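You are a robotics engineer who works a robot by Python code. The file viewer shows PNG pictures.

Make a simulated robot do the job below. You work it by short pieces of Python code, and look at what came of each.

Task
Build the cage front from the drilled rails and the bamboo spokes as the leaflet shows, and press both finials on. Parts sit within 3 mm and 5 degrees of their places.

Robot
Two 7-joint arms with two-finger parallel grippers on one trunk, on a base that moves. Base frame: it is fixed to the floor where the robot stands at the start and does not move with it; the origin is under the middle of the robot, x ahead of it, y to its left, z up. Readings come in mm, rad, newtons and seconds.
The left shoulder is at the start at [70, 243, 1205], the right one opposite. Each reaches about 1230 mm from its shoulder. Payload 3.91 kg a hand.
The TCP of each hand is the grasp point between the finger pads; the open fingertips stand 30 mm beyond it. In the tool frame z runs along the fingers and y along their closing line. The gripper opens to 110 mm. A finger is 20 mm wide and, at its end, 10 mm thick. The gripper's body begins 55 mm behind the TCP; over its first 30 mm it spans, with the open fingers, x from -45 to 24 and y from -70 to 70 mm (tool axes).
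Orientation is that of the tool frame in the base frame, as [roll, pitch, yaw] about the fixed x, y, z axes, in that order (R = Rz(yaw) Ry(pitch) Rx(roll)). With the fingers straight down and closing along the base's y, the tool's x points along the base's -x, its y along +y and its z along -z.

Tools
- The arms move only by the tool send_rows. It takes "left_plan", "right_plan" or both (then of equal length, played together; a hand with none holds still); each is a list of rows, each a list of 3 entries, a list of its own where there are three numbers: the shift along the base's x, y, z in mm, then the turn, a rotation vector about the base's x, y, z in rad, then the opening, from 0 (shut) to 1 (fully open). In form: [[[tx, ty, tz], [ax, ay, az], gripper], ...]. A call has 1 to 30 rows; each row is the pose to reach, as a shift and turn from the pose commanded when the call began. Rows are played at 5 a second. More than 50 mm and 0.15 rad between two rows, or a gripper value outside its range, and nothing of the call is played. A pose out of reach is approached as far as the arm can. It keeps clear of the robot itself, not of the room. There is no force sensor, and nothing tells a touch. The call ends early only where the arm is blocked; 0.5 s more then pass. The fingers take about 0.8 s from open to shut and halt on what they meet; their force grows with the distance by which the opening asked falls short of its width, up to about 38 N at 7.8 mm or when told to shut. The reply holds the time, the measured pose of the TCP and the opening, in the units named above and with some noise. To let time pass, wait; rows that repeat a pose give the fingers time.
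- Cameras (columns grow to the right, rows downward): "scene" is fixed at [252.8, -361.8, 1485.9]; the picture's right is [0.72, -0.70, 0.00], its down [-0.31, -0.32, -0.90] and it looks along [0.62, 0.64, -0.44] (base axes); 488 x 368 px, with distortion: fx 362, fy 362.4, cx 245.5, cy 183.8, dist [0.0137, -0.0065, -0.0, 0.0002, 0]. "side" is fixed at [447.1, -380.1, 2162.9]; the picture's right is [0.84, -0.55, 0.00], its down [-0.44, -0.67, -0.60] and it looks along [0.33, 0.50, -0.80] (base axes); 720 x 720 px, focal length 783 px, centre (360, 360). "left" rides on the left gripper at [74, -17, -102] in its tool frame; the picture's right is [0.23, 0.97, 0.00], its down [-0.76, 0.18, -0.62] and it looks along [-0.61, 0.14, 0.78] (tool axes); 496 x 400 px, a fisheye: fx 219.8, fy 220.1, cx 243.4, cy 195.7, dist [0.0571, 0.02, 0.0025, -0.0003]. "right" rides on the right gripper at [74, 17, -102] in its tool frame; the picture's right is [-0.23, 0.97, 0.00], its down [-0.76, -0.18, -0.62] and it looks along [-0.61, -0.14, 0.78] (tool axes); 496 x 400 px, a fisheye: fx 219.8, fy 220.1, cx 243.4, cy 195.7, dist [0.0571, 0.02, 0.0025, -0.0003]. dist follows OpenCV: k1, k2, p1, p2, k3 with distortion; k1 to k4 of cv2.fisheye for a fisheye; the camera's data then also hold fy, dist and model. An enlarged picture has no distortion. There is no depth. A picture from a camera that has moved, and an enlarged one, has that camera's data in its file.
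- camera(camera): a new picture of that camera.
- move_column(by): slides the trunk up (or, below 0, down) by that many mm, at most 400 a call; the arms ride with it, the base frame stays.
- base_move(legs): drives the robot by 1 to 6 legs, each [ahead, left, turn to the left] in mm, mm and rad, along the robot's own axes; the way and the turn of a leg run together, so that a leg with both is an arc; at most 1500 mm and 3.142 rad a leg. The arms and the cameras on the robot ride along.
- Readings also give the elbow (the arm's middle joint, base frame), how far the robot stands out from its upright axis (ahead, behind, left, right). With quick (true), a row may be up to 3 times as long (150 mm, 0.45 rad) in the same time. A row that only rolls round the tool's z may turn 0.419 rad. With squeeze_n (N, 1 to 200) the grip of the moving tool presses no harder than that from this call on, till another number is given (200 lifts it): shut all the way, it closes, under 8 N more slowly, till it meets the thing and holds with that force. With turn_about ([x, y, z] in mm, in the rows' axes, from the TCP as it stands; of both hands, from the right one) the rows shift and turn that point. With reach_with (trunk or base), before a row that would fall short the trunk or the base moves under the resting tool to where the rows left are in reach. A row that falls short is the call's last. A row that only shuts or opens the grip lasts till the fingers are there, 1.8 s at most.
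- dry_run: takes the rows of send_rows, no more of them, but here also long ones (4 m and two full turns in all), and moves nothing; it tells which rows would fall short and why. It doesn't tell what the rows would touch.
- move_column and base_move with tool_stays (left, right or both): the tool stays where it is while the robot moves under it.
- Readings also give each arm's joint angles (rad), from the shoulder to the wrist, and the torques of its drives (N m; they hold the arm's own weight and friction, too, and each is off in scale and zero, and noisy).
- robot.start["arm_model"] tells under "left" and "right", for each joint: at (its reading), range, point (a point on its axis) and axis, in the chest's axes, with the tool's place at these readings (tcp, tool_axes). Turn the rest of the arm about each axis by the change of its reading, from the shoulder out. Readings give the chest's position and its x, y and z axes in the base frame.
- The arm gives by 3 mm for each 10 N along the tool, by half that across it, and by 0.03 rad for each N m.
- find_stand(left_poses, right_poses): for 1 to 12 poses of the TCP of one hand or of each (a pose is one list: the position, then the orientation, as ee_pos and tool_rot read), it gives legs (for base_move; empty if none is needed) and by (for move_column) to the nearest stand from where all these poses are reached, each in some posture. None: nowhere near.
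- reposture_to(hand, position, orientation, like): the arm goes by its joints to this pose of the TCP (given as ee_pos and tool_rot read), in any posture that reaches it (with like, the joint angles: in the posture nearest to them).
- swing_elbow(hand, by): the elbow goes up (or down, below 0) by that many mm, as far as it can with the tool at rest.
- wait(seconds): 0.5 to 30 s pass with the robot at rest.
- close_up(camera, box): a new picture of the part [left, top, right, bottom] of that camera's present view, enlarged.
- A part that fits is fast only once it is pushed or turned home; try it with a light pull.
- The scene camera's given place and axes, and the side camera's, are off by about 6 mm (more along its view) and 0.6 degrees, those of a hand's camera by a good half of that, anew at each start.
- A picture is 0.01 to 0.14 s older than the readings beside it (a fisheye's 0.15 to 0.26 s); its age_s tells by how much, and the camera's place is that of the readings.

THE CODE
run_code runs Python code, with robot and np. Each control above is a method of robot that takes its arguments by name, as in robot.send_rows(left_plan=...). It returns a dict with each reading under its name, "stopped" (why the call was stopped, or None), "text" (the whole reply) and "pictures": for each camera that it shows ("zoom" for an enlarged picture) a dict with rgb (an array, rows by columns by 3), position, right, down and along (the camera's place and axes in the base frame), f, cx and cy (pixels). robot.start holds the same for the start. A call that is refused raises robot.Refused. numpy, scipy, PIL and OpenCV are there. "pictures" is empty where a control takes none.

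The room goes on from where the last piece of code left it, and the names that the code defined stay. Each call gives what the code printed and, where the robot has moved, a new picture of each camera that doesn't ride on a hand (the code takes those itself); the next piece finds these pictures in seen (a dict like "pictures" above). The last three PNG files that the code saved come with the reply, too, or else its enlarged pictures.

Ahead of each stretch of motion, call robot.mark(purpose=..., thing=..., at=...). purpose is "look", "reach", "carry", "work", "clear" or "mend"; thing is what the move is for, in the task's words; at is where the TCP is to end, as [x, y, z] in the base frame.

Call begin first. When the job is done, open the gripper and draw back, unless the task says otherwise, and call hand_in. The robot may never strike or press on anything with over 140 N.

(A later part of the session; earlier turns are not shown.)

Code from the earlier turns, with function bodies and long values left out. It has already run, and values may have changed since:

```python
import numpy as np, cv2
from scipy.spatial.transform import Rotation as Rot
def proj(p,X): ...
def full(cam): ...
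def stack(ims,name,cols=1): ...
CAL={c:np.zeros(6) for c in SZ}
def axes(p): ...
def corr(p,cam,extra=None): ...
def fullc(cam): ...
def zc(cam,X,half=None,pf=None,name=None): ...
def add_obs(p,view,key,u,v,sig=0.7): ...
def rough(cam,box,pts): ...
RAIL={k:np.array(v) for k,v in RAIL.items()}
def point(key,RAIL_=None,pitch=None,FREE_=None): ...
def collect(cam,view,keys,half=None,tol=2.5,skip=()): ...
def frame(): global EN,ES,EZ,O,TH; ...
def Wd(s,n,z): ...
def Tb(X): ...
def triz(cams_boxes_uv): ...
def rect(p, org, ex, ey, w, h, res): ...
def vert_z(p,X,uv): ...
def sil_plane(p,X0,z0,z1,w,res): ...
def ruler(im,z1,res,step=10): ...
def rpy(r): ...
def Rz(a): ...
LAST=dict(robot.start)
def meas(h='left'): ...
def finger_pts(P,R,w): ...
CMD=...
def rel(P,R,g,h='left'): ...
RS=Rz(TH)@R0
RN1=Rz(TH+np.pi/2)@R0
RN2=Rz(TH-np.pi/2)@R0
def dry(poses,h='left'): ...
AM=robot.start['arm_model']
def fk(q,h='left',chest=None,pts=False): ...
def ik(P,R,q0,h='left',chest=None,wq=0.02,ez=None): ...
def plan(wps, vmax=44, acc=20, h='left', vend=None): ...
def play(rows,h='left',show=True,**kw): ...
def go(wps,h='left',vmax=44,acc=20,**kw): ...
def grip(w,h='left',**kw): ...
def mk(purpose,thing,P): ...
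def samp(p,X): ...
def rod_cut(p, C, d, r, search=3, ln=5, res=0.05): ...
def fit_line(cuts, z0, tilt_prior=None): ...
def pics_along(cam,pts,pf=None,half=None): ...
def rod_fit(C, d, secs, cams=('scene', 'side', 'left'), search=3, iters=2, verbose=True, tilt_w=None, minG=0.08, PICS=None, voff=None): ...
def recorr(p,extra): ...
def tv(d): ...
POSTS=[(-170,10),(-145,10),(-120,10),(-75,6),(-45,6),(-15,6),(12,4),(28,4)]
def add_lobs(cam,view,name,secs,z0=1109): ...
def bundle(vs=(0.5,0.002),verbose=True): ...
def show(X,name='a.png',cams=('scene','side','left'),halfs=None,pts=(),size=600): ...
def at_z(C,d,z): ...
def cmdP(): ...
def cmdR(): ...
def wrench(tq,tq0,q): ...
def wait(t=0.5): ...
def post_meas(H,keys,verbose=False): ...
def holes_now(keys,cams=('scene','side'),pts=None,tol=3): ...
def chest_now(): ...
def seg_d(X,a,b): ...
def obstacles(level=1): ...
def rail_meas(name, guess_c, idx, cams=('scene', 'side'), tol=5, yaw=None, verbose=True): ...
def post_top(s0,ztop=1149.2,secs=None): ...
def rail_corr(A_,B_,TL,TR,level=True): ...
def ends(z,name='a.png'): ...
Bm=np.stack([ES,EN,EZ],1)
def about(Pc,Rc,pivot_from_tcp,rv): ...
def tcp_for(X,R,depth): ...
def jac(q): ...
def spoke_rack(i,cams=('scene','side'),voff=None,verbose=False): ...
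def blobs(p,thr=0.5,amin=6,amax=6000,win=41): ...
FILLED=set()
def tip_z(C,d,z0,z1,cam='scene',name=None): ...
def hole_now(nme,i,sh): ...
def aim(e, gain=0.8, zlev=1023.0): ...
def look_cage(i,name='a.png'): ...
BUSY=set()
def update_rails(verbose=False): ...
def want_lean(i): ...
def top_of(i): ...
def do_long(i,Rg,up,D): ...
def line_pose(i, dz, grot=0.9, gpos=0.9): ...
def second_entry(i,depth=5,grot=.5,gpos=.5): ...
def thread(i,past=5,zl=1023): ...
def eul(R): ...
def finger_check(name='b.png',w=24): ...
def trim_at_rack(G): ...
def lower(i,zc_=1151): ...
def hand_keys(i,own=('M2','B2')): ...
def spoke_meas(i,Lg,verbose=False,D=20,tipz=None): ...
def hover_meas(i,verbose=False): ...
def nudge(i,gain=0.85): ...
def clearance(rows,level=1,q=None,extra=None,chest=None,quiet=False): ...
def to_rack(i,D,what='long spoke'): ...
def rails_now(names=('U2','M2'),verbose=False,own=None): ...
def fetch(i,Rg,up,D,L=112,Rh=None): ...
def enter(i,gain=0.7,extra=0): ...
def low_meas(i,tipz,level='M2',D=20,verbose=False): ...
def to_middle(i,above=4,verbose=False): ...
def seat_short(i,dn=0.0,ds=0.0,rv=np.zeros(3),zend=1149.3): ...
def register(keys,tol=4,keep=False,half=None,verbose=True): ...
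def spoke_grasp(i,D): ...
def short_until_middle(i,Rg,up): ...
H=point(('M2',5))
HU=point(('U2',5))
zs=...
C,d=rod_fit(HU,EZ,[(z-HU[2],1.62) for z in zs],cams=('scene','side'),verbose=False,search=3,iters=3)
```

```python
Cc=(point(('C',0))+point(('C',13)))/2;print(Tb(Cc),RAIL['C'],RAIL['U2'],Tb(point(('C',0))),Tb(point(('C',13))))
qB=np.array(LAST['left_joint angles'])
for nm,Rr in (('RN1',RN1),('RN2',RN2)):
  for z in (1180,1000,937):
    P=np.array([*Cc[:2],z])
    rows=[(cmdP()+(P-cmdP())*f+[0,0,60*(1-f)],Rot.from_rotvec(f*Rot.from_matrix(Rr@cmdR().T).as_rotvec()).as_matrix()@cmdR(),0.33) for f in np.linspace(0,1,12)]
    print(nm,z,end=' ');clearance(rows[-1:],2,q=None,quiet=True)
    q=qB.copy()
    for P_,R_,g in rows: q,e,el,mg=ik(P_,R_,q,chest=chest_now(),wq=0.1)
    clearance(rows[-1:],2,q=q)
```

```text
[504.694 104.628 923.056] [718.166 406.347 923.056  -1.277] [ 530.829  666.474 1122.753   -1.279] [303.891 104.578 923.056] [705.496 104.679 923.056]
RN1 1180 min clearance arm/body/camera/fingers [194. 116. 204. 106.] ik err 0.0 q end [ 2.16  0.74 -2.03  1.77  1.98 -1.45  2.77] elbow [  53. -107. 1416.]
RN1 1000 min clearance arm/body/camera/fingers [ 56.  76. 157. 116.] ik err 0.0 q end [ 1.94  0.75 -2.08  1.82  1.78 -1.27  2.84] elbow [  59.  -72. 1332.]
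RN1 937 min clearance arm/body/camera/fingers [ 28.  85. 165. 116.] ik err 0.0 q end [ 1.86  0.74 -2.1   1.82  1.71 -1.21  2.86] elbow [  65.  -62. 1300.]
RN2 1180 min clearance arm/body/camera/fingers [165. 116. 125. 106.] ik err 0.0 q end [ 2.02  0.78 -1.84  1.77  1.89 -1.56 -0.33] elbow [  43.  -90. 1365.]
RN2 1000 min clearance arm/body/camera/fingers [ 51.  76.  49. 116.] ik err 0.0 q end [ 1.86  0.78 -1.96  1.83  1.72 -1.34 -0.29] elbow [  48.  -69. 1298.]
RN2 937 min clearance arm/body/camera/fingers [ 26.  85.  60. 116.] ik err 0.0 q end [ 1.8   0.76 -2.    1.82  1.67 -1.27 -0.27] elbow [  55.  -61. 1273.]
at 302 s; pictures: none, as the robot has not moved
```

```python
hn=holes_now([('C',0),('C',13)]);
for k,rr in hn.items():
    for o,dd in rr:
        X=o+dd*(923.06-o[2])/dd[2];print(k,Tb(X).round(2))
yawC=RAIL['C'][3];print('yaw cap - ES',yawC-np.arctan2(ES[1],ES[0]), 'RN2 x',RN2[:,0]@Bm, RN2[:,1]@Bm)
Gc=np.array([*Cc[:2],938.0])
c0=cmdP();R1=cmdR()
rows0=[(c0,R1,12/110),(c0+[0,0,0.5],R1,12/110)]
sv=CMD['left'];CMD['left']=list(rows0[-1])
rowsC=plan([(c0+[0,0,62]+4*EN,R1,12/110,25),(Gc+[0,0,255]-20*ES+10*EN,RN2,38/110,90),(Gc+[0,0,50],RN2,38/110,10),(Gc,RN2,38/110,0,14)])
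CMD['left']=sv
o=clearance(rowsC[1:],2)
print(len(rowsC));print(np.c_[np.array([Tb(r[0]) for r in rowsC[1:]]).round(0),o[:,:4].round(0)])
print(robot.dry_run(left_plan=[rel(*x) for x in rowsC[-30:]])['text'])
# sight lines at hover
def sight(P,R,X,q=None,chest=None):
    q=np.array(q if q is not None else LAST['left_joint angles']);chest=chest or chest_now()
    q,e,el,mg=ik(P,R,q,chest=chest,wq=0.1);_,_,pp,_=fk(q,chest=chest,pts=True);out={}
    for cam in('scene','side'):
        o_=np.array(seen[cam]['position']);L=np.array([X+(o_-X)*f for f in np.linspace(0.01,1,300)]);T=(L-P)@R
        box=lambda lo,hi: np.linalg.norm(np.maximum(np.maximum(np.array(lo)-T,T-np.array(hi)),0),axis=1).min()
        out[cam]=np.round([seg_d(L,pp[4],pp[5]).min()-40,seg_d(L,pp[3],pp[4]).min()-48,min(box([-25,-72,-95],[25,72,-50]),seg_d(L,P-R[:,2]*95,P-R[:,2]*190).min()-42),box([40,-45,-135],[105,10,-80])])
    return out
for X in (Wd(0.5,0,1168),Wd(402,0,1168),Wd(0.5,0,1148)): print(sight(Wd(201.4,0,1183),RN2,X))
```

```text
('C', 13) [705.47 104.66 923.06]
('C', 13) [705.47 104.67 923.06]
('C', 0) [303.89 104.59 923.06]
yaw cap - ES 0.0002503396551298831 RN2 x [-1.    -0.001  0.   ] [-0.001  1.     0.   ]
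min clearance arm/body/camera/fingers [25. 66. 49. 49.] ik err 0.0 q end [ 1.77  0.77 -1.97  1.82  1.65 -1.29 -0.27] elbow [  53.  -61. 1265.]
23
[[ 155.    4. 1197.  170.  125.  157.   49.]
 [ 176.   12. 1209.  179.  137.  167.   61.]
 [ 204.   21. 1207.  179.  135.  165.   59.]
 [ 233.   31. 1206.  181.  134.  164.   58.]
 [ 261.   40. 1204.  182.  126.  162.   57.]
 [ 289.   49. 1203.  180.  114.  161.   57.]
 [ 317.   59. 1202.  179.  106.  154.   57.]
 [ 345.   68. 1200.  180.  101.  144.   59.]
 [ 374.   78. 1199.  182.   99.  136.   55.]
 [ 402.   87. 1197.  183.   98.  132.   57.]
 [ 428.   95. 1193.  175.   97.  129.   67.]
 [ 449.  102. 1184.  167.   94.  125.   73.]
 [ 467.  107. 1170.  158.   88.  117.   78.]
 [ 488.  111. 1132.  143.   79.   90.   92.]
 [ 495.  110. 1089.  113.   66.   67.   96.]
 [ 499.  107. 1046.   80.   67.   52.  100.]
 [ 502.  106. 1011.   57.   71.   50.  114.]
 [ 504.  105.  989.   44.   80.   49.  115.]
 [ 505.  105.  975.   37.   85.   50.  116.]
 [ 505.  105.  961.   32.   85.   55.  116.]
 [ 505.  105.  948.   28.   85.   60.  116.]
 [ 505.  105.  938.   25.   85.   60.  116.]]
every row is in reach
{'scene': array([101., 184.,  33.,  61.]), 'side': array([  3., 176.,  31.,   0.])}
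{'scene': array([248., 488., 190., 262.]), 'side': array([238., 488., 187., 261.])}
{'scene': array([117., 195.,  40.,  75.]), 'side': array([ 14., 183.,  31.,   0.])}
at 302 s; pictures: scene, side, 2316_zoom.png, 2318_zoom.png, 2319_zoom.png
```

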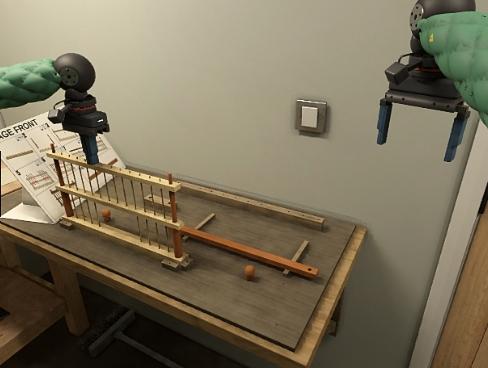

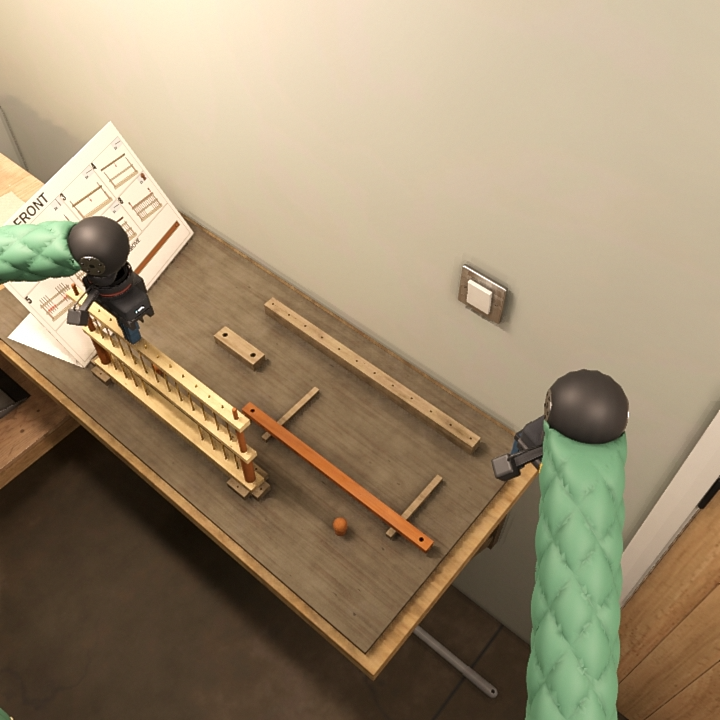

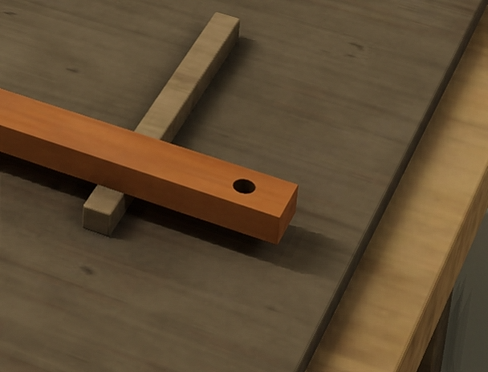

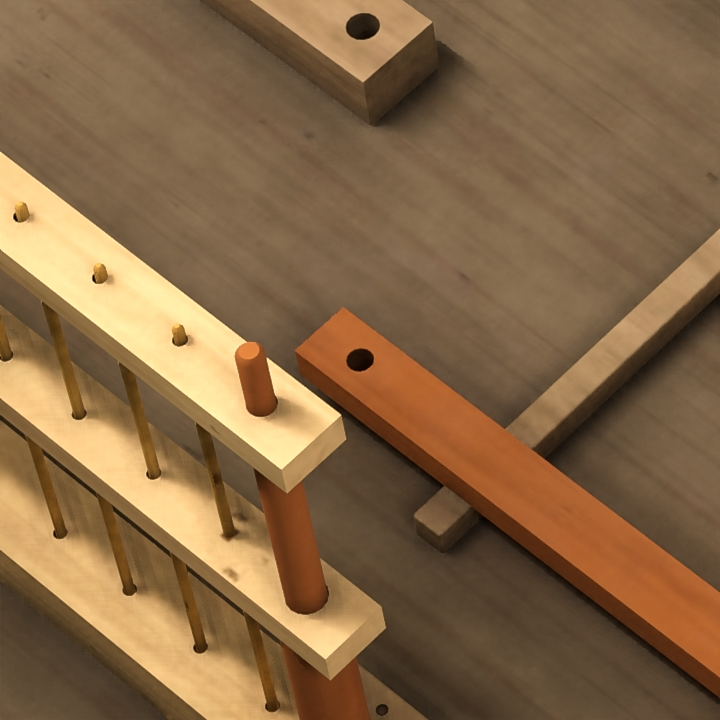

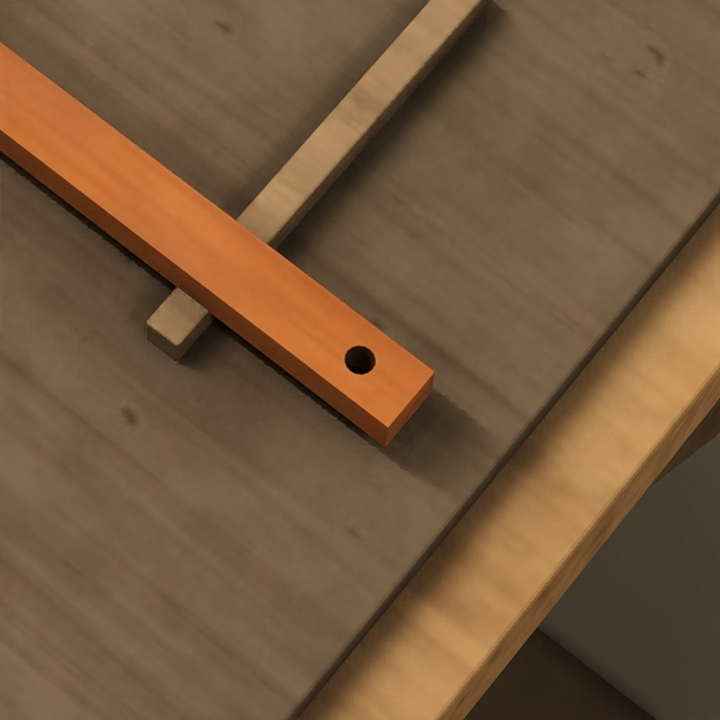

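```python
def cage_pts(cap=True,f0=False,f13=False):
    L=[Wd(s_,n_,z) for s_ in (0,401.8) for z in np.arange(930,1120,10) for n_ in (-10,10)]+[Wd(s_,0,z) for s_ in (0,401.8) for z in (1130,1140,1151)]
    for z in (923,1013,1023,1113,1123)+((1135,) if cap else ()): L+=[Wd(s_,n_,z) for s_ in np.arange(-18,421,10) for n_ in (-11,11)]
    L+=[Wd(s_,0,z) for s_ in np.arange(1,13)*30.9 for z in np.arange(930,1120,12)]
    for f,s_ in ((f0,0.5),(f13,402.3)):
        if f: L+=[Wd(s_+a,b,z) for z in (1145,1158,1170) for a,b in((12,0),(-12,0),(0,12),(0,-12))]
    return np.array(L)
def Rtool(psi,th):
    # psi: direction of the camera side in table frame (0=+s, 90=+n); th: wrist leans toward the camera side
    x=np.cos(np.radians(psi))*ES+np.sin(np.radians(psi))*EN;z=-EZ;y=np.cross(z,x)
    R0=np.stack([x,y,z],1);t=np.radians(th)
    z1=-(np.cos(t)*EZ+np.sin(t)*x);x1=np.cross(y,z1);return np.stack([x1,y,z1],1)
def clr(P,R,g,q,Ob,h='left',chest=None,wq=0.1):
    chest=chest or chest_now();q,e,el,mg=ik(P,R,np.array(q),h=h,chest=chest,wq=wq);_,_,pp,_=fk(q,h,chest=chest,pts=True);T=(Ob-P)@R
    box=lambda lo,hi: np.linalg.norm(np.maximum(np.maximum(np.array(lo)-T,T-np.array(hi)),0),axis=1).min()
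    arm=min(seg_d(Ob,pp[4],pp[5]).min()-48,seg_d(Ob,pp[3],pp[4]).min()-55,seg_d(Ob,pp[1],pp[3]).min()-72)
    body=min(box([-25,-72,-95],[25,72,-50]),box([-46,-25,-95],[25,25,-55]),seg_d(Ob,P-R[:,2]*95,P-R[:,2]*190).min()-42)
    cam=box([40,-45,-135],[105,10,-80]) if h=='left' else box([40,-10,-135],[105,45,-80])
    return q,np.array([arm,body,cam,box([-10,-g*55-17,-55],[10,g*55+17,26]),e,mg]),pp
def track(poses,q,Ob,h='left',chest=None,g=0.35,n=6):
    out=[];q=np.array(q);P0,R0=fk(q,h,chest=chest or chest_now())
    for P,R in poses:
        rv=Rot.from_matrix(R@R0.T).as_rotvec()
        for f in np.linspace(0,1,n+1)[1:]:
            q,o,pp=clr(P0+(P-P0)*f,Rot.from_rotvec(rv*f).as_matrix()@R0,g,q,Ob,h,chest)
        P0,R0=P,R
    return q,o,pp
Ob=cage_pts();F1=Wd(80.5,63,920)
print(np.allclose(Rtool(180,0),RN2,atol=.01),np.allclose(Rtool(-90,0),RS,atol=.01))
qcapB,_,_=track([(Wd(201,0,1200),RN2)],qB,Ob);print(qcapB.round(2))
for dz in (0,120,250):
  ch=(chest_now()[0]+[0,0,dz],chest_now()[1])
  for psi in (90,60,120):
    for th in (25,40):
        R=Rtool(psi,th);P=F1-R[:,2]*13
        q,o,pp=track([(P+[0,0,280],R),(P,R)],qcapB,Ob,chest=ch,n=4)
        print('B',dz,psi,th,o.round(1),q.round(2),Tb(pp[3]).round(0))
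```

```text
True True
[ 2.26  1.37 -1.93  2.09  1.84 -1.78 -0.55]
B 0 90 25 [-19.8  40.8 130.1  38.9   0.    0.1] [ 2.18  1.28 -2.5   1.73  1.94 -1.57 -2.55] [-171. -250. 1273.]
B 0 90 40 [ -4.4  61.5 147.8  36.6   0.    0. ] [ 2.13  1.16 -2.57  1.6   2.15 -1.71 -2.63] [-131. -204. 1294.]
B 0 60 25 [-18.5  27.7 115.4  23.9   0.    0. ] [ 2.22  1.22 -2.57  1.79  1.79 -1.6  -2.96] [-154. -233. 1296.]
B 0 60 40 [ -4.3  44.8 132.3  21.1   0.    0. ] [ 2.13  1.1  -2.57  1.69  1.9  -1.76 -2.98] [-111. -185. 1309.]
B 0 120 25 [-24.3  26.2  96.   24.    0.    0.5] [ 1.89  1.42 -2.1   1.73  1.97 -1.55 -2.08] [-201. -289. 1214.]
B 0 120 40 [  2.   36.5 109.   21.6   0.    0.2] [ 2.04  1.32 -2.38  1.59  2.26 -1.62 -2.21] [-178. -254. 1245.]
B 120 90 25 [ -7.   40.8 130.1  38.9   0.    0.4] [ 1.72  1.29 -2.17  1.66  1.83 -1.47 -2.56] [-163. -230. 1323.]
B 120 90 40 [ 19.1  61.5 147.8  36.6   0.    0.1] [ 1.83  1.13 -2.43  1.52  2.1  -1.58 -2.68] [-114. -174. 1355.]
B 120 60 25 [ -8.5  27.7 115.4  23.9   0.    0.1] [ 1.72  1.26 -2.17  1.72  1.64 -1.54 -2.94] [-153. -216. 1325.]
B 120 60 40 [ 32.2  44.8 132.3  21.1   0.    0. ] [ 1.91  1.04 -2.56  1.6   1.88 -1.58 -3.  ] [ -80. -146. 1386.]
B 120 120 25 [-8.5 26.2 96.  24.   0.   0.4] [ 1.75  1.35 -2.19  1.66  1.97 -1.34 -2.16] [-182. -257. 1321.]
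B 120 120 40 [  7.5  36.5 109.   21.6   0.    0.4] [ 1.67  1.28 -2.16  1.51  2.22 -1.5  -2.29] [-162. -228. 1313.]
B 250 90 25 [ 24.8  40.8 130.1  38.9   0.    0.3] [ 1.54  1.17 -2.22  1.53  1.86 -1.26 -2.63] [-125. -184. 1416.]
B 250 90 40 [ 34.5  61.5 147.8  36.6   0.    0.3] [ 1.46  1.08 -2.18  1.37  2.02 -1.5  -2.73] [ -91. -153. 1394.]
B 250 60 25 [ 24.7  27.7 115.4  23.9   0.    0. ] [ 1.55  1.14 -2.23  1.59  1.64 -1.32 -2.96] [-114. -172. 1418.]
B 250 60 40 [ 35.6  44.8 132.3  21.1   0.    0. ] [ 1.48  1.04 -2.2   1.46  1.73 -1.56 -3.  ] [ -74. -138. 1398.]
B 250 120 25 [18.1 26.2 96.  24.   0.   0.3] [ 1.55  1.23 -2.24  1.52  2.03 -1.13 -2.27] [-144. -207. 1419.]
B 250 120 40 [ 27.3  36.5 109.   21.6   0.    0.4] [ 1.46  1.16 -2.2   1.36  2.28 -1.34 -2.44] [-120. -181. 1399.]
at 302 s; pictures: none, as the robot has not moved
```

```python
def allsol(P,R,Ob,h='left',chest=None,N=60,g=0.35,seed=0):
    rg=np.array(AM[h]['range']);rs=np.random.RandomState(seed);S=[]
    for k in range(N):
        q0=rg[:,0]+rs.rand(7)*(rg[:,1]-rg[:,0])
        q,o,pp=clr(P,R,g,q0,Ob,h,chest,wq=0.02)
        if o[4]<0.5 and o[5]>0.08: S.append((o[0],q,o,Tb(pp[3])))
    S.sort(key=lambda x:-x[0]);return S
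for dz in (0,130):
  ch=(chest_now()[0]+[0,0,dz],chest_now()[1])
  for psi,th in ((90,25),(90,38),(120,35)):
    R=Rtool(psi,th);P=F1-R[:,2]*13
    S=allsol(P,R,Ob,chest=ch,N=40)
    print('dz',dz,psi,th)
    for s in S[:6]: print('   ',s[2].round(1),s[1].round(2),s[3].round(0))
```

```text
dz 0 90 25
    [ -6.8  40.8 130.1  38.9   0.    0.4] [-0.79  1.96  0.37  1.73  2.05 -1.46 -2.6 ] [-149. -237. 1327.]
    [-42.1  40.8 130.1  38.9   0.    0.2] [ 1.14  1.37 -1.24  1.73 -1.4   1.84  0.67] [-188. -271. 1147.]
    [-42.2  40.8 130.1  38.9   0.    0.2] [ 1.13  1.37 -1.23  1.73 -1.4   1.84  0.67] [-188. -271. 1147.]
    [-42.6  40.8 130.1  38.9   0.    0.2] [ 1.19  1.37 -1.3   1.73 -1.39  1.83  0.67] [-189. -270. 1153.]
    [-42.7  40.8 130.1  38.9   0.    0.2] [ 1.12  1.37 -1.21  1.73 -1.41  1.84  0.67] [-188. -271. 1145.]
    [-42.9  40.8 130.1  38.9   0.    0.3] [ 1.58  1.37 -1.75  1.73 -1.33  1.75  0.65] [-187. -265. 1191.]
dz 0 90 38
    [  2.2  58.7 146.2  36.8   0.    0.2] [-0.93  2.02  0.45  1.62  2.18 -1.63 -2.66] [-123. -202. 1319.]
    [-28.3  58.7 146.2  36.8   0.    0.1] [ 1.55  1.31 -1.76  1.62 -1.21  1.91  0.63] [-167. -234. 1185.]
    [-51.8  58.7 146.2  36.8   0.    0.1] [ 1.3  -0.22  1.45  1.62 -1.92 -1.92  1.93] [ 502.  -81. 1057.]
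    [-54.3  58.7 146.2  36.8   0.    0.1] [ 1.33 -0.23  1.5   1.62  1.19  1.89 -1.19] [ 505.  -77. 1073.]
dz 0 120 35
    [ 35.4  32.5 105.1  22.4   0.    0.2] [-0.72  2.32 -0.13  1.64 -0.35  1.22  0.5 ] [ -33. -180. 1446.]
    [ -2.5  32.5 105.1  22.4   0.    0.3] [-0.83  1.9   0.41  1.64  2.3  -1.48 -2.26] [-165. -249. 1298.]
    [ -4.7  32.5 105.1  22.4   0.    0.2] [ 1.04  1.39 -1.16  1.64 -1.14  1.77  1.08] [-195. -283. 1143.]
    [ -4.8  32.5 105.1  22.4   0.    0.2] [ 1.07  1.39 -1.19  1.64 -1.13  1.76  1.07] [-195. -283. 1145.]
    [ -5.   32.5 105.1  22.4   0.    0.3] [ 1.5   1.4  -1.7   1.64 -1.07  1.69  1.04] [-194. -277. 1183.]
    [ -5.1  32.5 105.1  22.4   0.    0.3] [ 1.17  1.4  -1.32  1.64 -1.12  1.75  1.06] [-195. -282. 1155.]
dz 130 90 25
    [-14.2  40.8 130.1  38.9   0.    0.5] [ 1.48  1.31 -1.88  1.65 -1.37  1.53  0.6 ] [-169. -239. 1299.]
    [-14.3  40.8 130.1  38.9   0.    0.5] [ 1.47  1.31 -1.87  1.65  1.77 -1.53 -2.55] [-169. -239. 1298.]
    [-17.1  40.8 130.1  38.9   0.    0.5] [ 1.38  1.32 -1.76  1.65 -1.4   1.56  0.6 ] [-171. -243. 1287.]
    [-27.5  40.8 130.1  38.9   0.    0.4] [ 1.12  1.32 -1.44  1.65 -1.46  1.63  0.61] [-175. -254. 1256.]
    [-27.8  40.8 130.1  38.9   0.    0.4] [ 1.11  1.32 -1.43  1.65 -1.46  1.63  0.61] [-175. -254. 1255.]
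    [-28.5  40.8 130.1  38.9   0.    0.4] [ 1.1   1.32 -1.41  1.65 -1.46  1.63  0.61] [-175. -255. 1253.]
dz 130 90 38
    [ -2.1  58.7 146.2  36.8   0.    0.3] [ 1.55  1.22 -2.02  1.53 -1.2   1.67  0.53] [-140. -201. 1305.]
    [ -9.7  58.7 146.2  36.8   0.    0.3] [ 1.44  1.24 -1.87  1.53 -1.24  1.71  0.54] [-145. -208. 1288.]
    [-23.6  58.7 146.2  36.8   0.    0.2] [ 1.22  1.25 -1.58  1.53 -1.31  1.78  0.57] [-150. -221. 1254.]
    [-23.8  58.7 146.2  36.8   0.    0.2] [ 1.21  1.25 -1.57  1.53 -1.31  1.78  0.57] [-150. -221. 1253.]
    [-25.3  58.7 146.2  36.8   0.    0.2] [ 1.19  1.25 -1.54  1.53 -1.32  1.79  0.57] [-151. -222. 1249.]
    [-27.3  58.7 146.2  36.8   0.    0.2] [ 1.15  1.25 -1.49  1.53 -1.34  1.81  0.57] [-151. -224. 1244.]
dz 130 120 35
    [ -2.7  32.5 105.1  22.4   0.    0.2] [ 1.4  -0.12  1.83  1.55 -1.77 -1.79  2.49] [ 453.  -50. 1227.]
    [ -2.8  32.5 105.1  22.4   0.    0.5] [ 1.38  1.33 -1.8   1.55 -1.09  1.5   0.92] [-176. -250. 1287.]
    [ -3.4  32.5 105.1  22.4   0.    0.5] [ 1.35  1.33 -1.75  1.55 -1.1   1.51  0.93] [-176. -251. 1283.]
    [ -6.3  32.5 105.1  22.4   0.    0.4] [ 1.12  1.33 -1.47  1.55 -1.15  1.57  0.95] [-180. -261. 1258.]
    [ -7.   32.5 105.1  22.4   0.    0.4] [ 1.02  1.33 -1.35  1.55 -1.18  1.59  0.96] [-180. -264. 1248.]
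    [ -7.1  32.5 105.1  22.4   0.    0.4] [ 1.02  1.33 -1.35  1.55 -1.18  1.59  0.96] [-180. -265. 1247.]
at 302 s; pictures: none, as the robot has not moved
```

```python
qR=np.array(LAST['right_joint angles'])
for dz in (0,100,130,160):
    ch=(chest_now()[0]+[0,0,dz],chest_now()[1]);_,_,pp,_=fk(qR,'right',chest=ch,pts=True);o_=np.array(seen['scene']['position'])
    res=[]
    for X in (Wd(0,0,1140),Wd(402,0,1140),Wd(584,36,905),Wd(80,63,905)):
        L=np.array([X+(o_-X)*f for f in np.linspace(0.01,1,600)]);res.append(round(seg_d(L,pp[1],pp[3]).min()))
    print(dz,res)
for dz in (100,130):
  ch=(chest_now()[0]+[0,0,dz],chest_now()[1]);Ob0=cage_pts(False)
  q,o,pp=track([(Gc+[0,0,255],RN2),(Gc,RN2)],qB,Ob0,chest=ch);print('cap',dz,o.round(0),q.round(2))
  q,o,pp=track([(Gc+[0,0,255],RN2),(Wd(201,0,1183),RN2)],q,Ob0,chest=ch);print('hover',q.round(2),[sight(Wd(201.4,0,1183),RN2,X,q,ch) for X in (Wd(0.5,0,1168),Wd(0.5,0,1148))])
  qh=q
  for psi,th in ((90,35),(90,40),(75,35),(75,40),(-90,-42)):
        R=Rtool(psi,th);P=F1-R[:,2]*13
        q,o,pp=track([(P+[0,0,280],R),(P,R)],qh,Ob,chest=ch,n=4)
        print(' F1',dz,psi,th,o.round(1),q.round(2),Tb(pp[3]).round(0))
  for psi,th in ((-90,20),(-90,30),(-120,30)):
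        R=Rtool(psi,th);P=Wd(584.6,36,920)-R[:,2]*13
        q,o,pp=track([(P+[0,0,280],R),(P,R)],qh,Ob,chest=ch,n=4)
        print(' F2',dz,psi,th,o.round(1),q.round(2),Tb(pp[3]).round(0))
```

```text
0 [236, 216, 157, 207]
100 [141, 126, 86, 120]
130 [112, 99, 64, 94]
160 [84, 72, 43, 68]
cap 100 [ 32.  71.  49. 101.   0.   1.] [ 1.67  0.74 -2.03  1.77  1.57 -1.17 -0.26]
hover [ 2.07  1.42 -1.94  2.15  1.69 -1.63 -0.56] [{'scene': array([116., 214.,  33.,  61.]), 'side': array([  9., 198.,  31.,   0.])}, {'scene': array([132., 226.,  40.,  75.]), 'side': array([ 20., 206.,  31.,   0.])}]
 F1 100 90 35 [  7.3  54.4 143.6  37.2   0.    0.2] [ 1.86  1.19 -2.38  1.58  2.02 -1.56 -2.63] [-136. -197. 1335.]
 F1 100 90 40 [ 18.5  61.5 147.8  36.6   0.    0.1] [ 1.91  1.12 -2.5   1.54  2.13 -1.58 -2.68] [-113. -175. 1354.]
 F1 100 75 35 [ 15.4  48.2 138.4  28.6   0.    0.1] [ 1.93  1.13 -2.49  1.61  1.95 -1.56 -2.82] [-116. -179. 1358.]
 F1 100 75 40 [ 26.7  55.1 143.2  27.9   0.    0. ] [ 1.95  1.07 -2.56  1.57  2.03 -1.59 -2.85] [ -94. -159. 1370.]
 F1 100 -90 -42 [22.8 77.1 47.3 36.4  0.   0. ] [ 1.93  1.1  -2.54  1.52  2.17 -1.59  0.44] [-103. -166. 1360.]
 F2 100 -90 20 [ -4.8 100.6 164.9 136.9   0.    0.5] [ 1.66  0.62 -2.06  1.98  1.09 -1.2   1.81] [ 130.  -29. 1321.]
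 F2 100 -90 30 [ -4.5 100.6 168.9 136.7   0.    0.5] [ 1.61  0.62 -2.04  2.03  0.86 -1.3   1.92] [ 129.  -29. 1300.]
 F2 100 -120 30 [-16.4  73.5 116.  126.2   0.    0.4] [ 1.57  0.74 -1.99  2.06  0.81 -1.04  1.38] [  69.  -49. 1282.]
cap 130 [ 34.  71.  49. 101.   0.   1.] [ 1.64  0.73 -2.05  1.75  1.54 -1.14 -0.26]
hover [ 2.04  1.42 -1.97  2.16  1.66 -1.58 -0.56] [{'scene': array([120., 225.,  33.,  61.]), 'side': array([ 11., 205.,  31.,   0.])}, {'scene': array([136., 237.,  40.,  75.]), 'side': array([ 22., 214.,  31.,   0.])}]
 F1 130 90 35 [  7.   54.4 143.6  37.2   0.    0.3] [ 1.71  1.21 -2.23  1.56  1.97 -1.57 -2.62] [-137. -197. 1335.]
 F1 130 90 40 [ 19.1  61.5 147.8  36.6   0.    0.2] [ 1.79  1.14 -2.39  1.51  2.08 -1.58 -2.68] [-115. -173. 1355.]
 F1 130 75 35 [ 16.1  48.2 138.4  28.6   0.    0.2] [ 1.82  1.14 -2.38  1.59  1.91 -1.56 -2.81] [-117. -176. 1360.]
 F1 130 75 40 [ 30.1  55.1 143.2  27.9   0.    0.1] [ 1.86  1.07 -2.5   1.54  2.   -1.57 -2.85] [ -92. -154. 1377.]
 F1 130 -90 -42 [23.6 77.1 47.3 36.4  0.   0.1] [ 1.81  1.11 -2.44  1.49  2.13 -1.59  0.44] [-105. -164. 1361.]
 F2 130 -90 20 [ -2.7 100.6 164.9 136.9   0.    0.5] [ 1.61  0.61 -2.06  1.96  1.04 -1.19  1.82] [ 134.  -28. 1328.]
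 F2 130 -90 30 [ -3.5 100.6 168.9 136.7   0.    0.5] [ 1.56  0.62 -2.04  2.01  0.81 -1.29  1.92] [ 132.  -28. 1306.]
 F2 130 -120 30 [-15.9  73.5 116.  126.2   0.    0.5] [ 1.52  0.73 -1.99  2.04  0.76 -1.02  1.39] [  73.  -49. 1291.]
at 302 s; pictures: none, as the robot has not moved
```

```python
ch=(chest_now()[0]+[0,0,120],chest_now()[1])
q,o,pp=track([(Gc+[0,0,255],RN2),(Wd(201,0,1183),RN2)],qB,Ob0,chest=ch);qh=q
for psi,th in ((90,30),(90,40),(75,40),(105,40),(120,40)):
    R=Rtool(psi,th);P=Wd(584.6,36,920)-R[:,2]*13
    q,o,pp=track([(P+[0,0,280],R),(P,R)],qh,Ob,chest=ch,n=4)
    print(' F2',psi,th,o.round(1),q.round(2),Tb(pp[3]).round(0))
from PIL import Image,ImageDraw
ims=[]
_,_,pp,_=fk(qB,chest=chest_now(),pts=True)
for cam in ('scene','side'):
    p=fullc(cam);im=Image.fromarray(np.asarray(p['rgb']).astype(np.uint8));k=1000/im.size[0];im=im.resize((1000,int(im.size[1]*k)));d=ImageDraw.Draw(im)
    for a,b,r in ((pp[4],pp[5],48),(pp[3],pp[4],55)):
        ax=(b-a)/np.linalg.norm(b-a);v=np.cross(ax,a-np.array(p['position']));v/=np.linalg.norm(v)
        for sg in (-1,0,1):
            pts=[tuple((np.array(proj(p,a+(b-a)*f+v*r*sg))[:2]+.5)*k) for f in np.linspace(0,1,10)];d.line(pts,fill=(255,0,0),width=1)
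    ims.append(im.crop((0,50,400,450)).resize((700,700)))
W=Image.new('RGB',(1400,700));W.paste(ims[0],(0,0));W.paste(ims[1],(700,0));W.save('a.png')
```

```text
F2 90 30 [ 24.5 109.5 169.1 137.    0.    0.6] [ 1.47  0.6  -1.84  1.57  1.99 -1.42 -1.97] [ 142.  -29. 1259.]
 F2 90 40 [ 11.9 114.4 177.2 136.8   0.    0.5] [ 1.43  0.58 -1.81  1.48  2.12 -1.53 -2.04] [ 154.  -28. 1239.]
 F2 75 40 [ 14.5 129.4 201.1 134.9   0.    0.3] [ 1.43  0.52 -1.82  1.45  2.05 -1.66 -2.23] [ 183.  -22. 1240.]
 F2 105 40 [  7.7 103.  152.1 137.    0.    0.6] [ 1.42  0.64 -1.8   1.53  2.17 -1.38 -1.85] [ 122.  -37. 1240.]
 F2 120 40 [  2.2  90.1 126.9 131.2   0.    0.7] [ 1.42  0.7  -1.8   1.59  2.18 -1.21 -1.66] [  89.  -47. 1241.]
at 302 s; pictures: a.png
```

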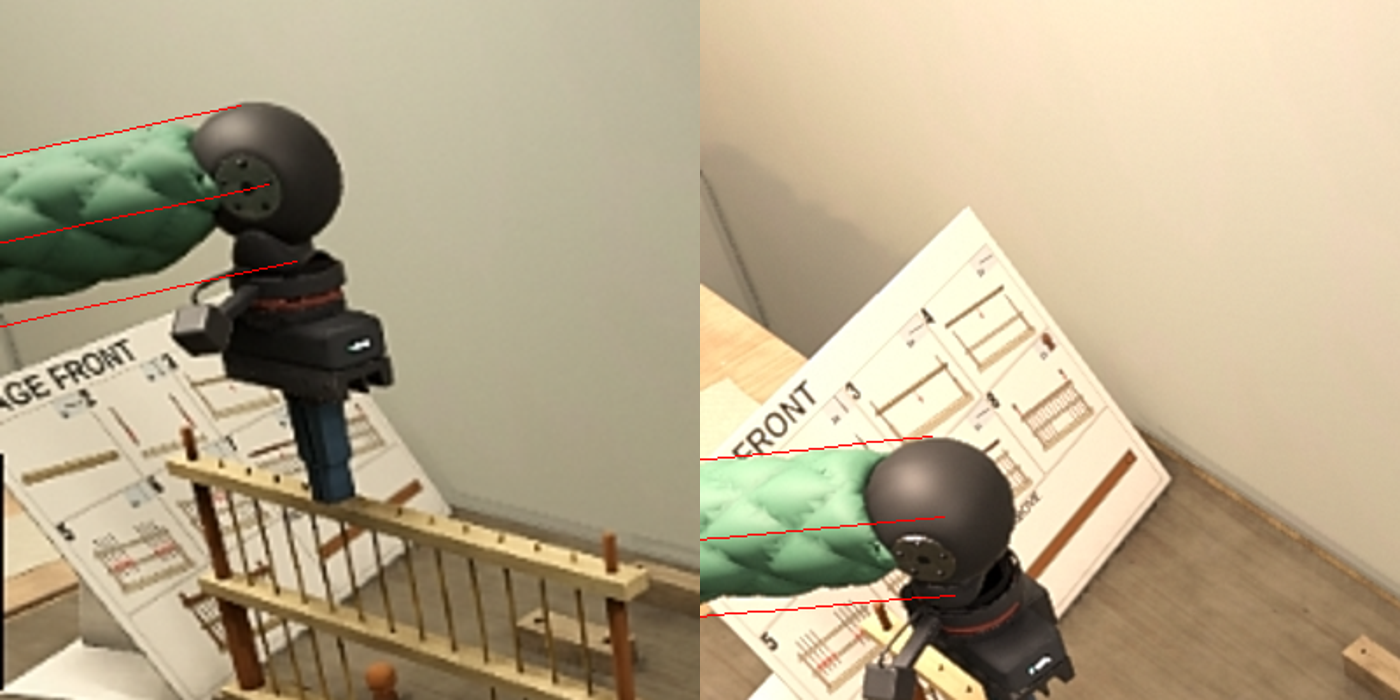

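```python
def with_elbow(P,R,q,dzel,chest):
    q,e,el,mg=ik(P,R,np.array(q),chest=chest,wq=0.1);z=el[2]+dzel
    for k in range(12): q,e,el,mg=ik(P,R,q,chest=chest,wq=0.02,ez=z)
    return q,el
for dz,de in ((120,0),(120,90),(120,150)):
  ch=(chest_now()[0]+[0,0,dz],chest_now()[1])
  q0,el=with_elbow(cmdP()+[0,0,dz],cmdR(),qB,de,ch);print('dz',dz,'de',de,q0.round(2),Tb(el).round(0))
  q,o,pp=track([(Gc+[0,0,255],RN2),(Gc,RN2)],q0,Ob0,chest=ch,n=4);print(' cap',o.round(0),q.round(2))
  q,o,pp=track([(Gc+[0,0,255],RN2),(Wd(201,0,1183),RN2)],q,Ob0,chest=ch,n=4);qh=q;print(' hover',q.round(2),sight(Wd(201.4,0,1183),RN2,Wd(0.5,0,1168),q,ch))
  for psi,th in ((90,20),(90,30),(-90,25),(-90,40),(-60,40),(0,0)):
    R=Rtool(psi,th);P=Wd(584.6,36,920)-R[:,2]*13
    q,o,pp=track([(P+[0,0,280],R),(P,R)],qh,Ob,chest=ch,n=4)
    print('  F2',psi,th,o.round(1),q.round(2),Tb(pp[3]).round(0))
  for psi,th in ((90,30),(90,38),(78,38)):
    R=Rtool(psi,th);P=F1-R[:,2]*13
    q,o,pp=track([(P+[0,0,280],R),(P,R)],qh,Ob,chest=ch,n=4)
    print('  F1',psi,th,o.round(1),q.round(2),Tb(pp[3]).round(0))
```

```text
dz 120 de 0 [ 2.26  1.47 -2.    2.1   1.75 -1.75  0.93] [-217. -323. 1360.]
 cap [ 33.  71.  49. 101.   0.   1.] [ 1.65  0.73 -2.04  1.76  1.55 -1.15 -0.26]
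 hover [ 2.03  1.42 -1.95  2.16  1.67 -1.6  -0.56] {'scene': array([118., 221.,  33.,  61.]), 'side': array([ 10., 203.,  31.,   0.])}
  F2 90 20 [ 19.7 105.1 159.9 137.1   0.    0.7] [ 1.5   0.62 -1.87  1.66  1.83 -1.33 -1.88] [ 131.  -30. 1275.]
  F2 90 30 [ 22.3 109.5 169.1 137.    0.    0.6] [ 1.46  0.6  -1.83  1.57  1.98 -1.43 -1.97] [ 141.  -29. 1256.]
  F2 -90 25 [ -6.  100.6 166.7 136.8   0.    0.5] [ 1.6   0.62 -2.03  1.99  0.94 -1.25  1.87] [ 130.  -29. 1312.]
  F2 -90 40 [ -1.7 100.6 173.6 136.5   0.    0.5] [ 1.52  0.62 -2.01  2.05  0.61 -1.41  1.99] [ 130.  -30. 1276.]
  F2 -60 40 [ -3.1 124.5 216.5 135.    0.    0.4] [ 1.55  0.49 -2.03  1.94  0.88 -1.65  2.41] [ 202.  -15. 1291.]
  F2 0 0 [ 77.9 126.6 213.1 162.6   0.3   0. ] [ 1.99  0.33 -2.57  1.83  1.89 -0.69  3.  ] [ 265.  -42. 1500.]
  F1 90 30 [ -4.9  47.5 137.   38.    0.    0.4] [ 1.64  1.27 -2.08  1.61  1.87 -1.56 -2.58] [-156. -220. 1311.]
  F1 90 38 [ 14.5  58.7 146.2  36.8   0.    0.2] [ 1.81  1.16 -2.38  1.54  2.06 -1.57 -2.66] [-123. -183. 1347.]
  F1 78 38 [ 22.4  53.6 143.8  29.8   0.    0.1] [ 1.87  1.11 -2.47  1.56  2.   -1.57 -2.8 ] [-105. -166. 1366.]
dz 120 de 90 [ 2.77  1.41 -2.57  2.1   1.8  -1.66  0.91] [-216. -334. 1402.]
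 cap [ 43.  71.  49. 101.   0.   0.] [ 1.84  0.63 -2.32  1.76  1.7  -0.96 -0.27]
 hover [ 2.39  1.38 -2.34  2.16  1.7  -1.53 -0.56] {'scene': array([125., 238.,  33.,  61.]), 'side': array([ 13., 214.,  31.,   0.])}
  F2 90 20 [ 37.5 105.1 159.9 137.1   0.    0.5] [ 1.65  0.57 -2.08  1.66  1.97 -1.2  -1.93] [ 156.  -22. 1336.]
  F2 90 30 [ 43.4 109.5 169.1 137.    0.    0.5] [ 1.6   0.56 -2.04  1.57  2.12 -1.31 -2.03] [ 163.  -21. 1314.]
  F2 -90 25 [ 28.2 100.6 166.7 136.8   0.    0.3] [ 1.8   0.51 -2.29  1.99  1.01 -1.07  2.  ] [ 182.  -24. 1401.]
  F2 -90 40 [ 15.4 100.6 173.6 136.5   0.    0.3] [ 1.7   0.53 -2.23  2.05  0.67 -1.29  2.15] [ 176.  -19. 1355.]
  F2 -60 40 [ 50.1 124.5 216.5 135.    0.    0.3] [ 1.74  0.37 -2.27  1.94  1.02 -1.46  2.54] [ 258.  -13. 1381.]
  F2 0 0 [ 77.9 126.6 213.1 162.6   0.3   0. ] [ 1.99  0.33 -2.57  1.83  1.89 -0.69  3.  ] [ 265.  -42. 1500.]
  F1 90 30 [  9.   47.5 137.   38.    0.    0.2] [ 1.87  1.21 -2.4   1.61  1.97 -1.46 -2.61] [-141. -203. 1354.]
  F1 90 38 [ 14.6  58.7 146.2  36.8   0.    0.2] [ 1.81  1.16 -2.38  1.54  2.06 -1.57 -2.66] [-123. -183. 1348.]
  F1 78 38 [ 22.4  53.6 143.8  29.8   0.    0.1] [ 1.87  1.11 -2.47  1.56  2.   -1.57 -2.8 ] [-105. -166. 1366.]
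dz 120 de 150 [ 2.77  1.41 -2.57  2.1   1.8  -1.66  0.91] [-216. -334. 1402.]
 cap [ 43.  71.  49. 101.   0.   0.] [ 1.84  0.63 -2.32  1.76  1.7  -0.96 -0.27]
 hover [ 2.39  1.38 -2.34  2.16  1.7  -1.53 -0.56] {'scene': array([125., 238.,  33.,  61.]), 'side': array([ 13., 214.,  31.,   0.])}
  F2 90 20 [ 37.5 105.1 159.9 137.1   0.    0.5] [ 1.65  0.57 -2.08  1.66  1.97 -1.2  -1.93] [ 156.  -22. 1336.]
  F2 90 30 [ 43.4 109.5 169.1 137.    0.    0.5] [ 1.6   0.56 -2.04  1.57  2.12 -1.31 -2.03] [ 163.  -21. 1314.]
  F2 -90 25 [ 28.2 100.6 166.7 136.8   0.    0.3] [ 1.8   0.51 -2.29  1.99  1.01 -1.07  2.  ] [ 182.  -24. 1401.]
  F2 -90 40 [ 15.4 100.6 173.6 136.5   0.    0.3] [ 1.7   0.53 -2.23  2.05  0.67 -1.29  2.15] [ 176.  -19. 1355.]
  F2 -60 40 [ 50.1 124.5 216.5 135.    0.    0.3] [ 1.74  0.37 -2.27  1.94  1.02 -1.46  2.54] [ 258.  -13. 1381.]
  F2 0 0 [ 77.9 126.6 213.1 162.6   0.3   0. ] [ 1.99  0.33 -2.57  1.83  1.89 -0.69  3.  ] [ 265.  -42. 1500.]
  F1 90 30 [  9.   47.5 137.   38.    0.    0.2] [ 1.87  1.21 -2.4   1.61  1.97 -1.46 -2.61] [-141. -203. 1354.]
  F1 90 38 [ 14.6  58.7 146.2  36.8   0.    0.2] [ 1.81  1.16 -2.38  1.54  2.06 -1.57 -2.66] [-123. -183. 1348.]
  F1 78 38 [ 22.4  53.6 143.8  29.8   0.    0.1] [ 1.87  1.11 -2.47  1.56  2.   -1.57 -2.8 ] [-105. -166. 1366.]
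at 302 s; pictures: none, as the robot has not moved
```

```python
mk('clear','short spoke',cmdP()+[0,0,120])
play(rows0,show=False)
z0=LAST['chest position'][2]
r=robot.move_column(by=120);LAST.update({k:v for k,v in r.items() if k!='pictures'})
dz=LAST['chest position'][2]-z0;print(r['stopped'],dz,r['time_s'])
for h in('left','right'):
    CMD[h][0]=CMD[h][0]+[0,0,120];print(h,(Tb(meas(h)[0])-Tb(CMD[h][0])).round(1))
FILLED.add(5);BUSY.clear()
show(Wd(201,0,1122),halfs={'scene':90,'side':140},cams=('scene','side'),size=750);
```

```text
None 121.0 305.2
left [ 1.2  0.9 -0.8]
right [-0.5  2.  -1.9]
at 305 s; pictures: scene, side, a.png
```

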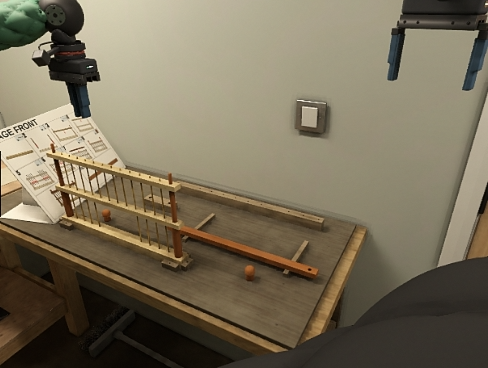

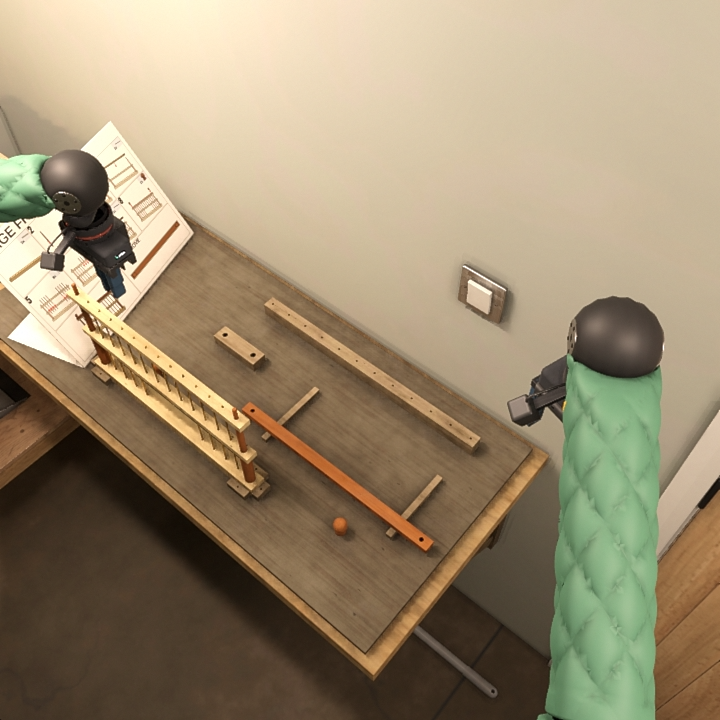

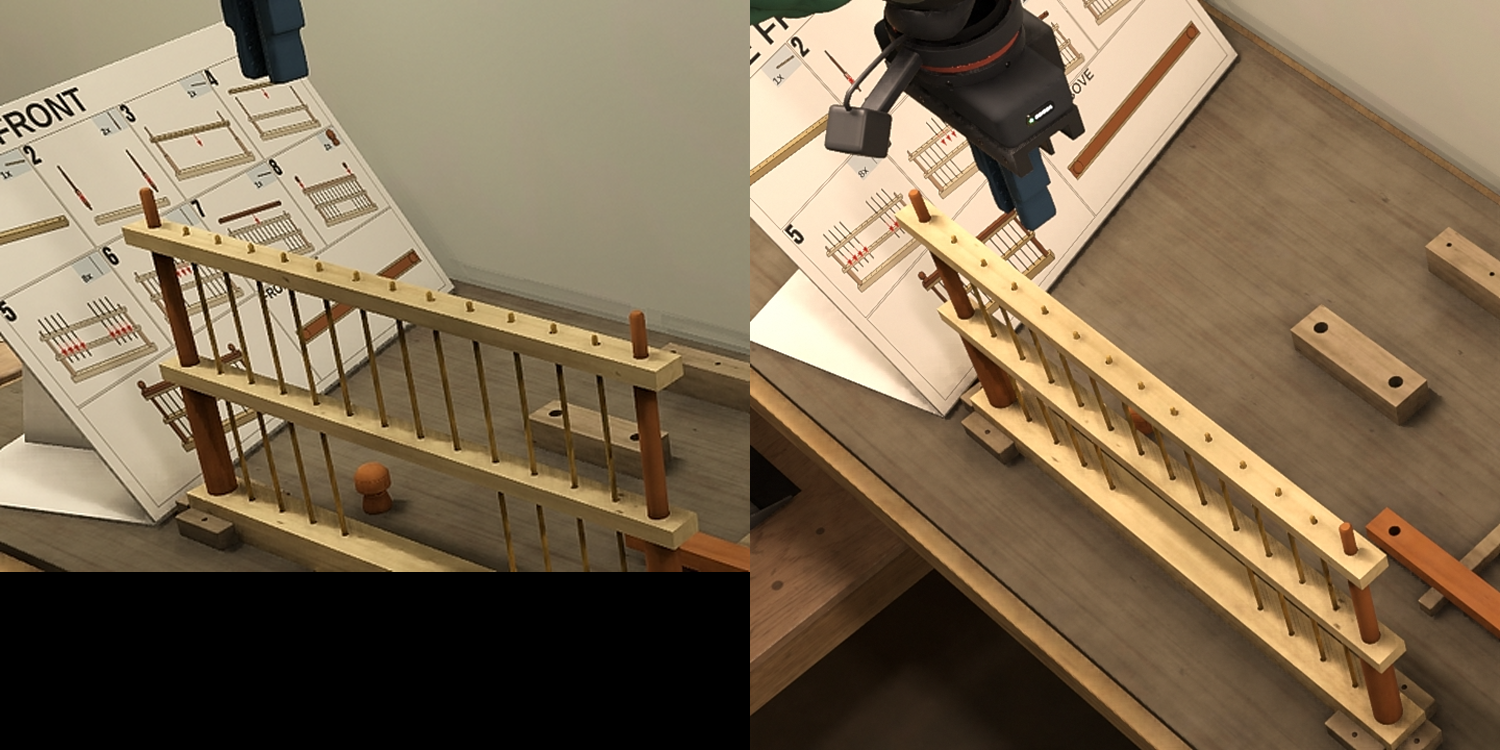

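```python
print(POSTS)
PINS=[(20,4.0),(24,4.0),(28,4.0),(32,4.0),(36,4.0)]
for s0 in (0.5,402.3):
    T_,d=post_top(s0);print('post',Tb(T_).round(2),tv(d).round(1))
rowsC=plan([(Gc+[0,0,275]-25*ES+8*EN,RN2,38/110,130),(Gc+[0,0,50],RN2,38/110,10),(Gc,RN2,38/110,0,14)])
o=clearance(rowsC,2)
t=robot.dry_run(left_plan=[rel(*x) for x in rowsC[-30:]])['text'];print(t,len(rowsC))
assert 'every row' in t and o[:,:4].min()>25
mk('reach','cap rail',Gc)
play(rowsC)
print(Tb(LAST['left_elbow']))
clearance([(meas()[0],meas()[1],38/110)],2)
show(Cc,halfs={'scene':22,'side':30,'left':40},size=500);
```

```text
[(-170, 10), (-145, 10), (-120, 10), (-75, 6), (-45, 6), (-15, 6), (12, 4), (28, 4)]
post [   0.37    0.28 1149.2 ] [ 4.8 -3.5]
post [ 402.11    0.14 1149.2 ] [-0.7  0.8]
min clearance arm/body/camera/fingers [35. 65. 49. 69.] ik err 0.0 q end [ 1.67  0.72 -2.07  1.76  1.56 -1.13 -0.25] elbow [  78.  -45. 1342.]
every row is in reach 22
t 310.0 rows 22 tcp [506.6 105.2 940.6] err [1.9 0.5 2.6] rot mrad [1. 0. 2.] w 38.0 q [ 1.7   0.72 -2.1   1.77  1.57 -1.12 -0.25] chest 1318.4
[  80.115  -58.692 1355.5  ]
min clearance arm/body/camera/fingers [ 37.  87.  60. 117.] ik err 0.0 q end [ 1.7   0.72 -2.1   1.78  1.58 -1.12 -0.25] elbow [  81.  -43. 1348.]
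at 310 s; pictures: scene, side, a.png
```

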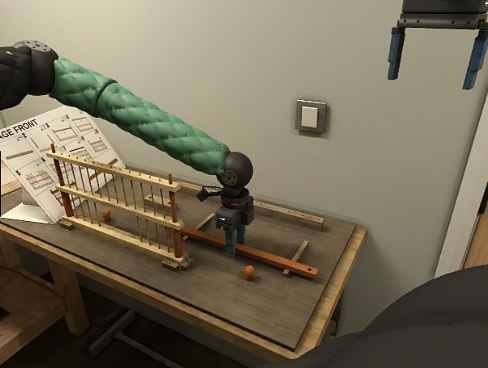

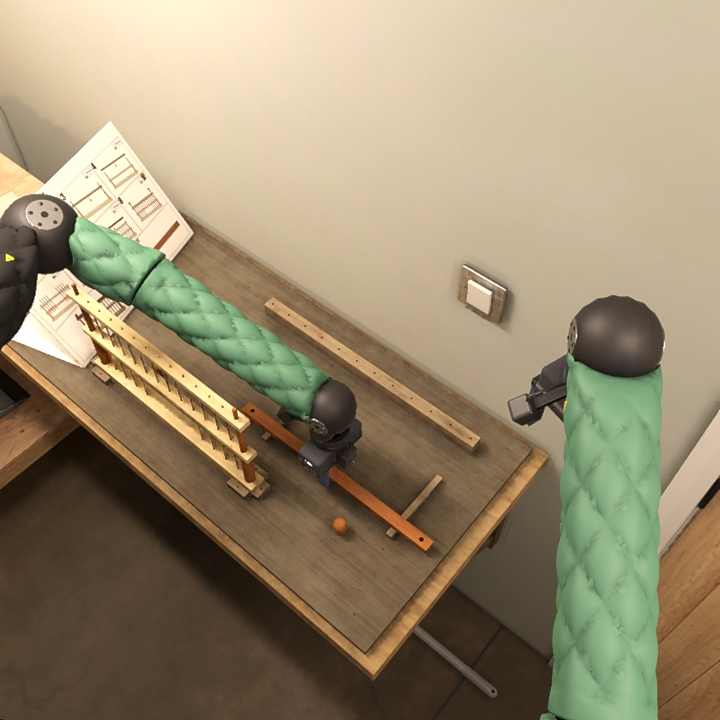

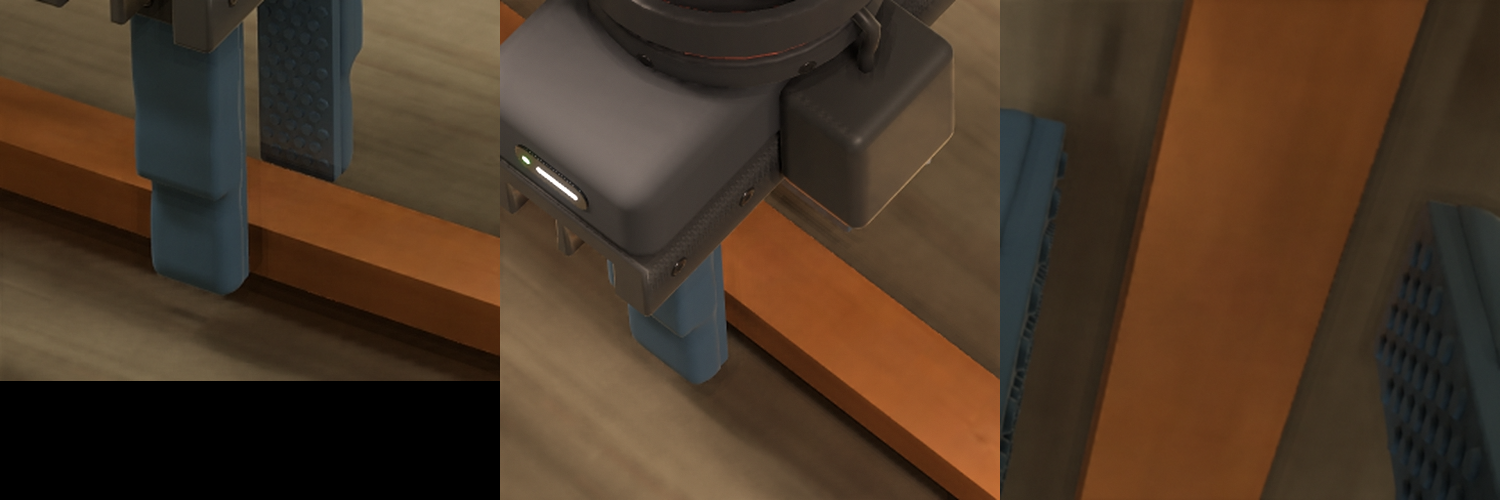

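```python
c0=cmdP()
play([(c0+[0,0,-2.0]-0.8*ES,RN2,32/110),(c0+[0,0,-3.0]-1.2*ES,RN2,27/110),(c0+[0,0,-3.0]-1.2*ES,RN2,0)],squeeze_n=200)
print(meas()[0][2],LAST['left_width'])
ps=show(Cc+[0,0,-6],halfs={'scene':14,'side':22,'left':40},size=500)
rail_meas('X',Cc,[0,13]);
```

```text
t 311.0 rows 3 tcp [503.3 103.2 937. ] err [-0.2 -1.4  2. ] rot mrad [-2. -2.  2.] w 21.3 q [ 1.7   0.72 -2.1   1.77  1.57 -1.11 -0.25] chest 1318.4
937.0 21.3
rail obs [(13, 0.01), (13, 0.01), (0, 0.0)]
rail ends [303.21 103.92 922.99] [704.81 104.   923.02]
at 311 s; pictures: scene, side, a.png
```

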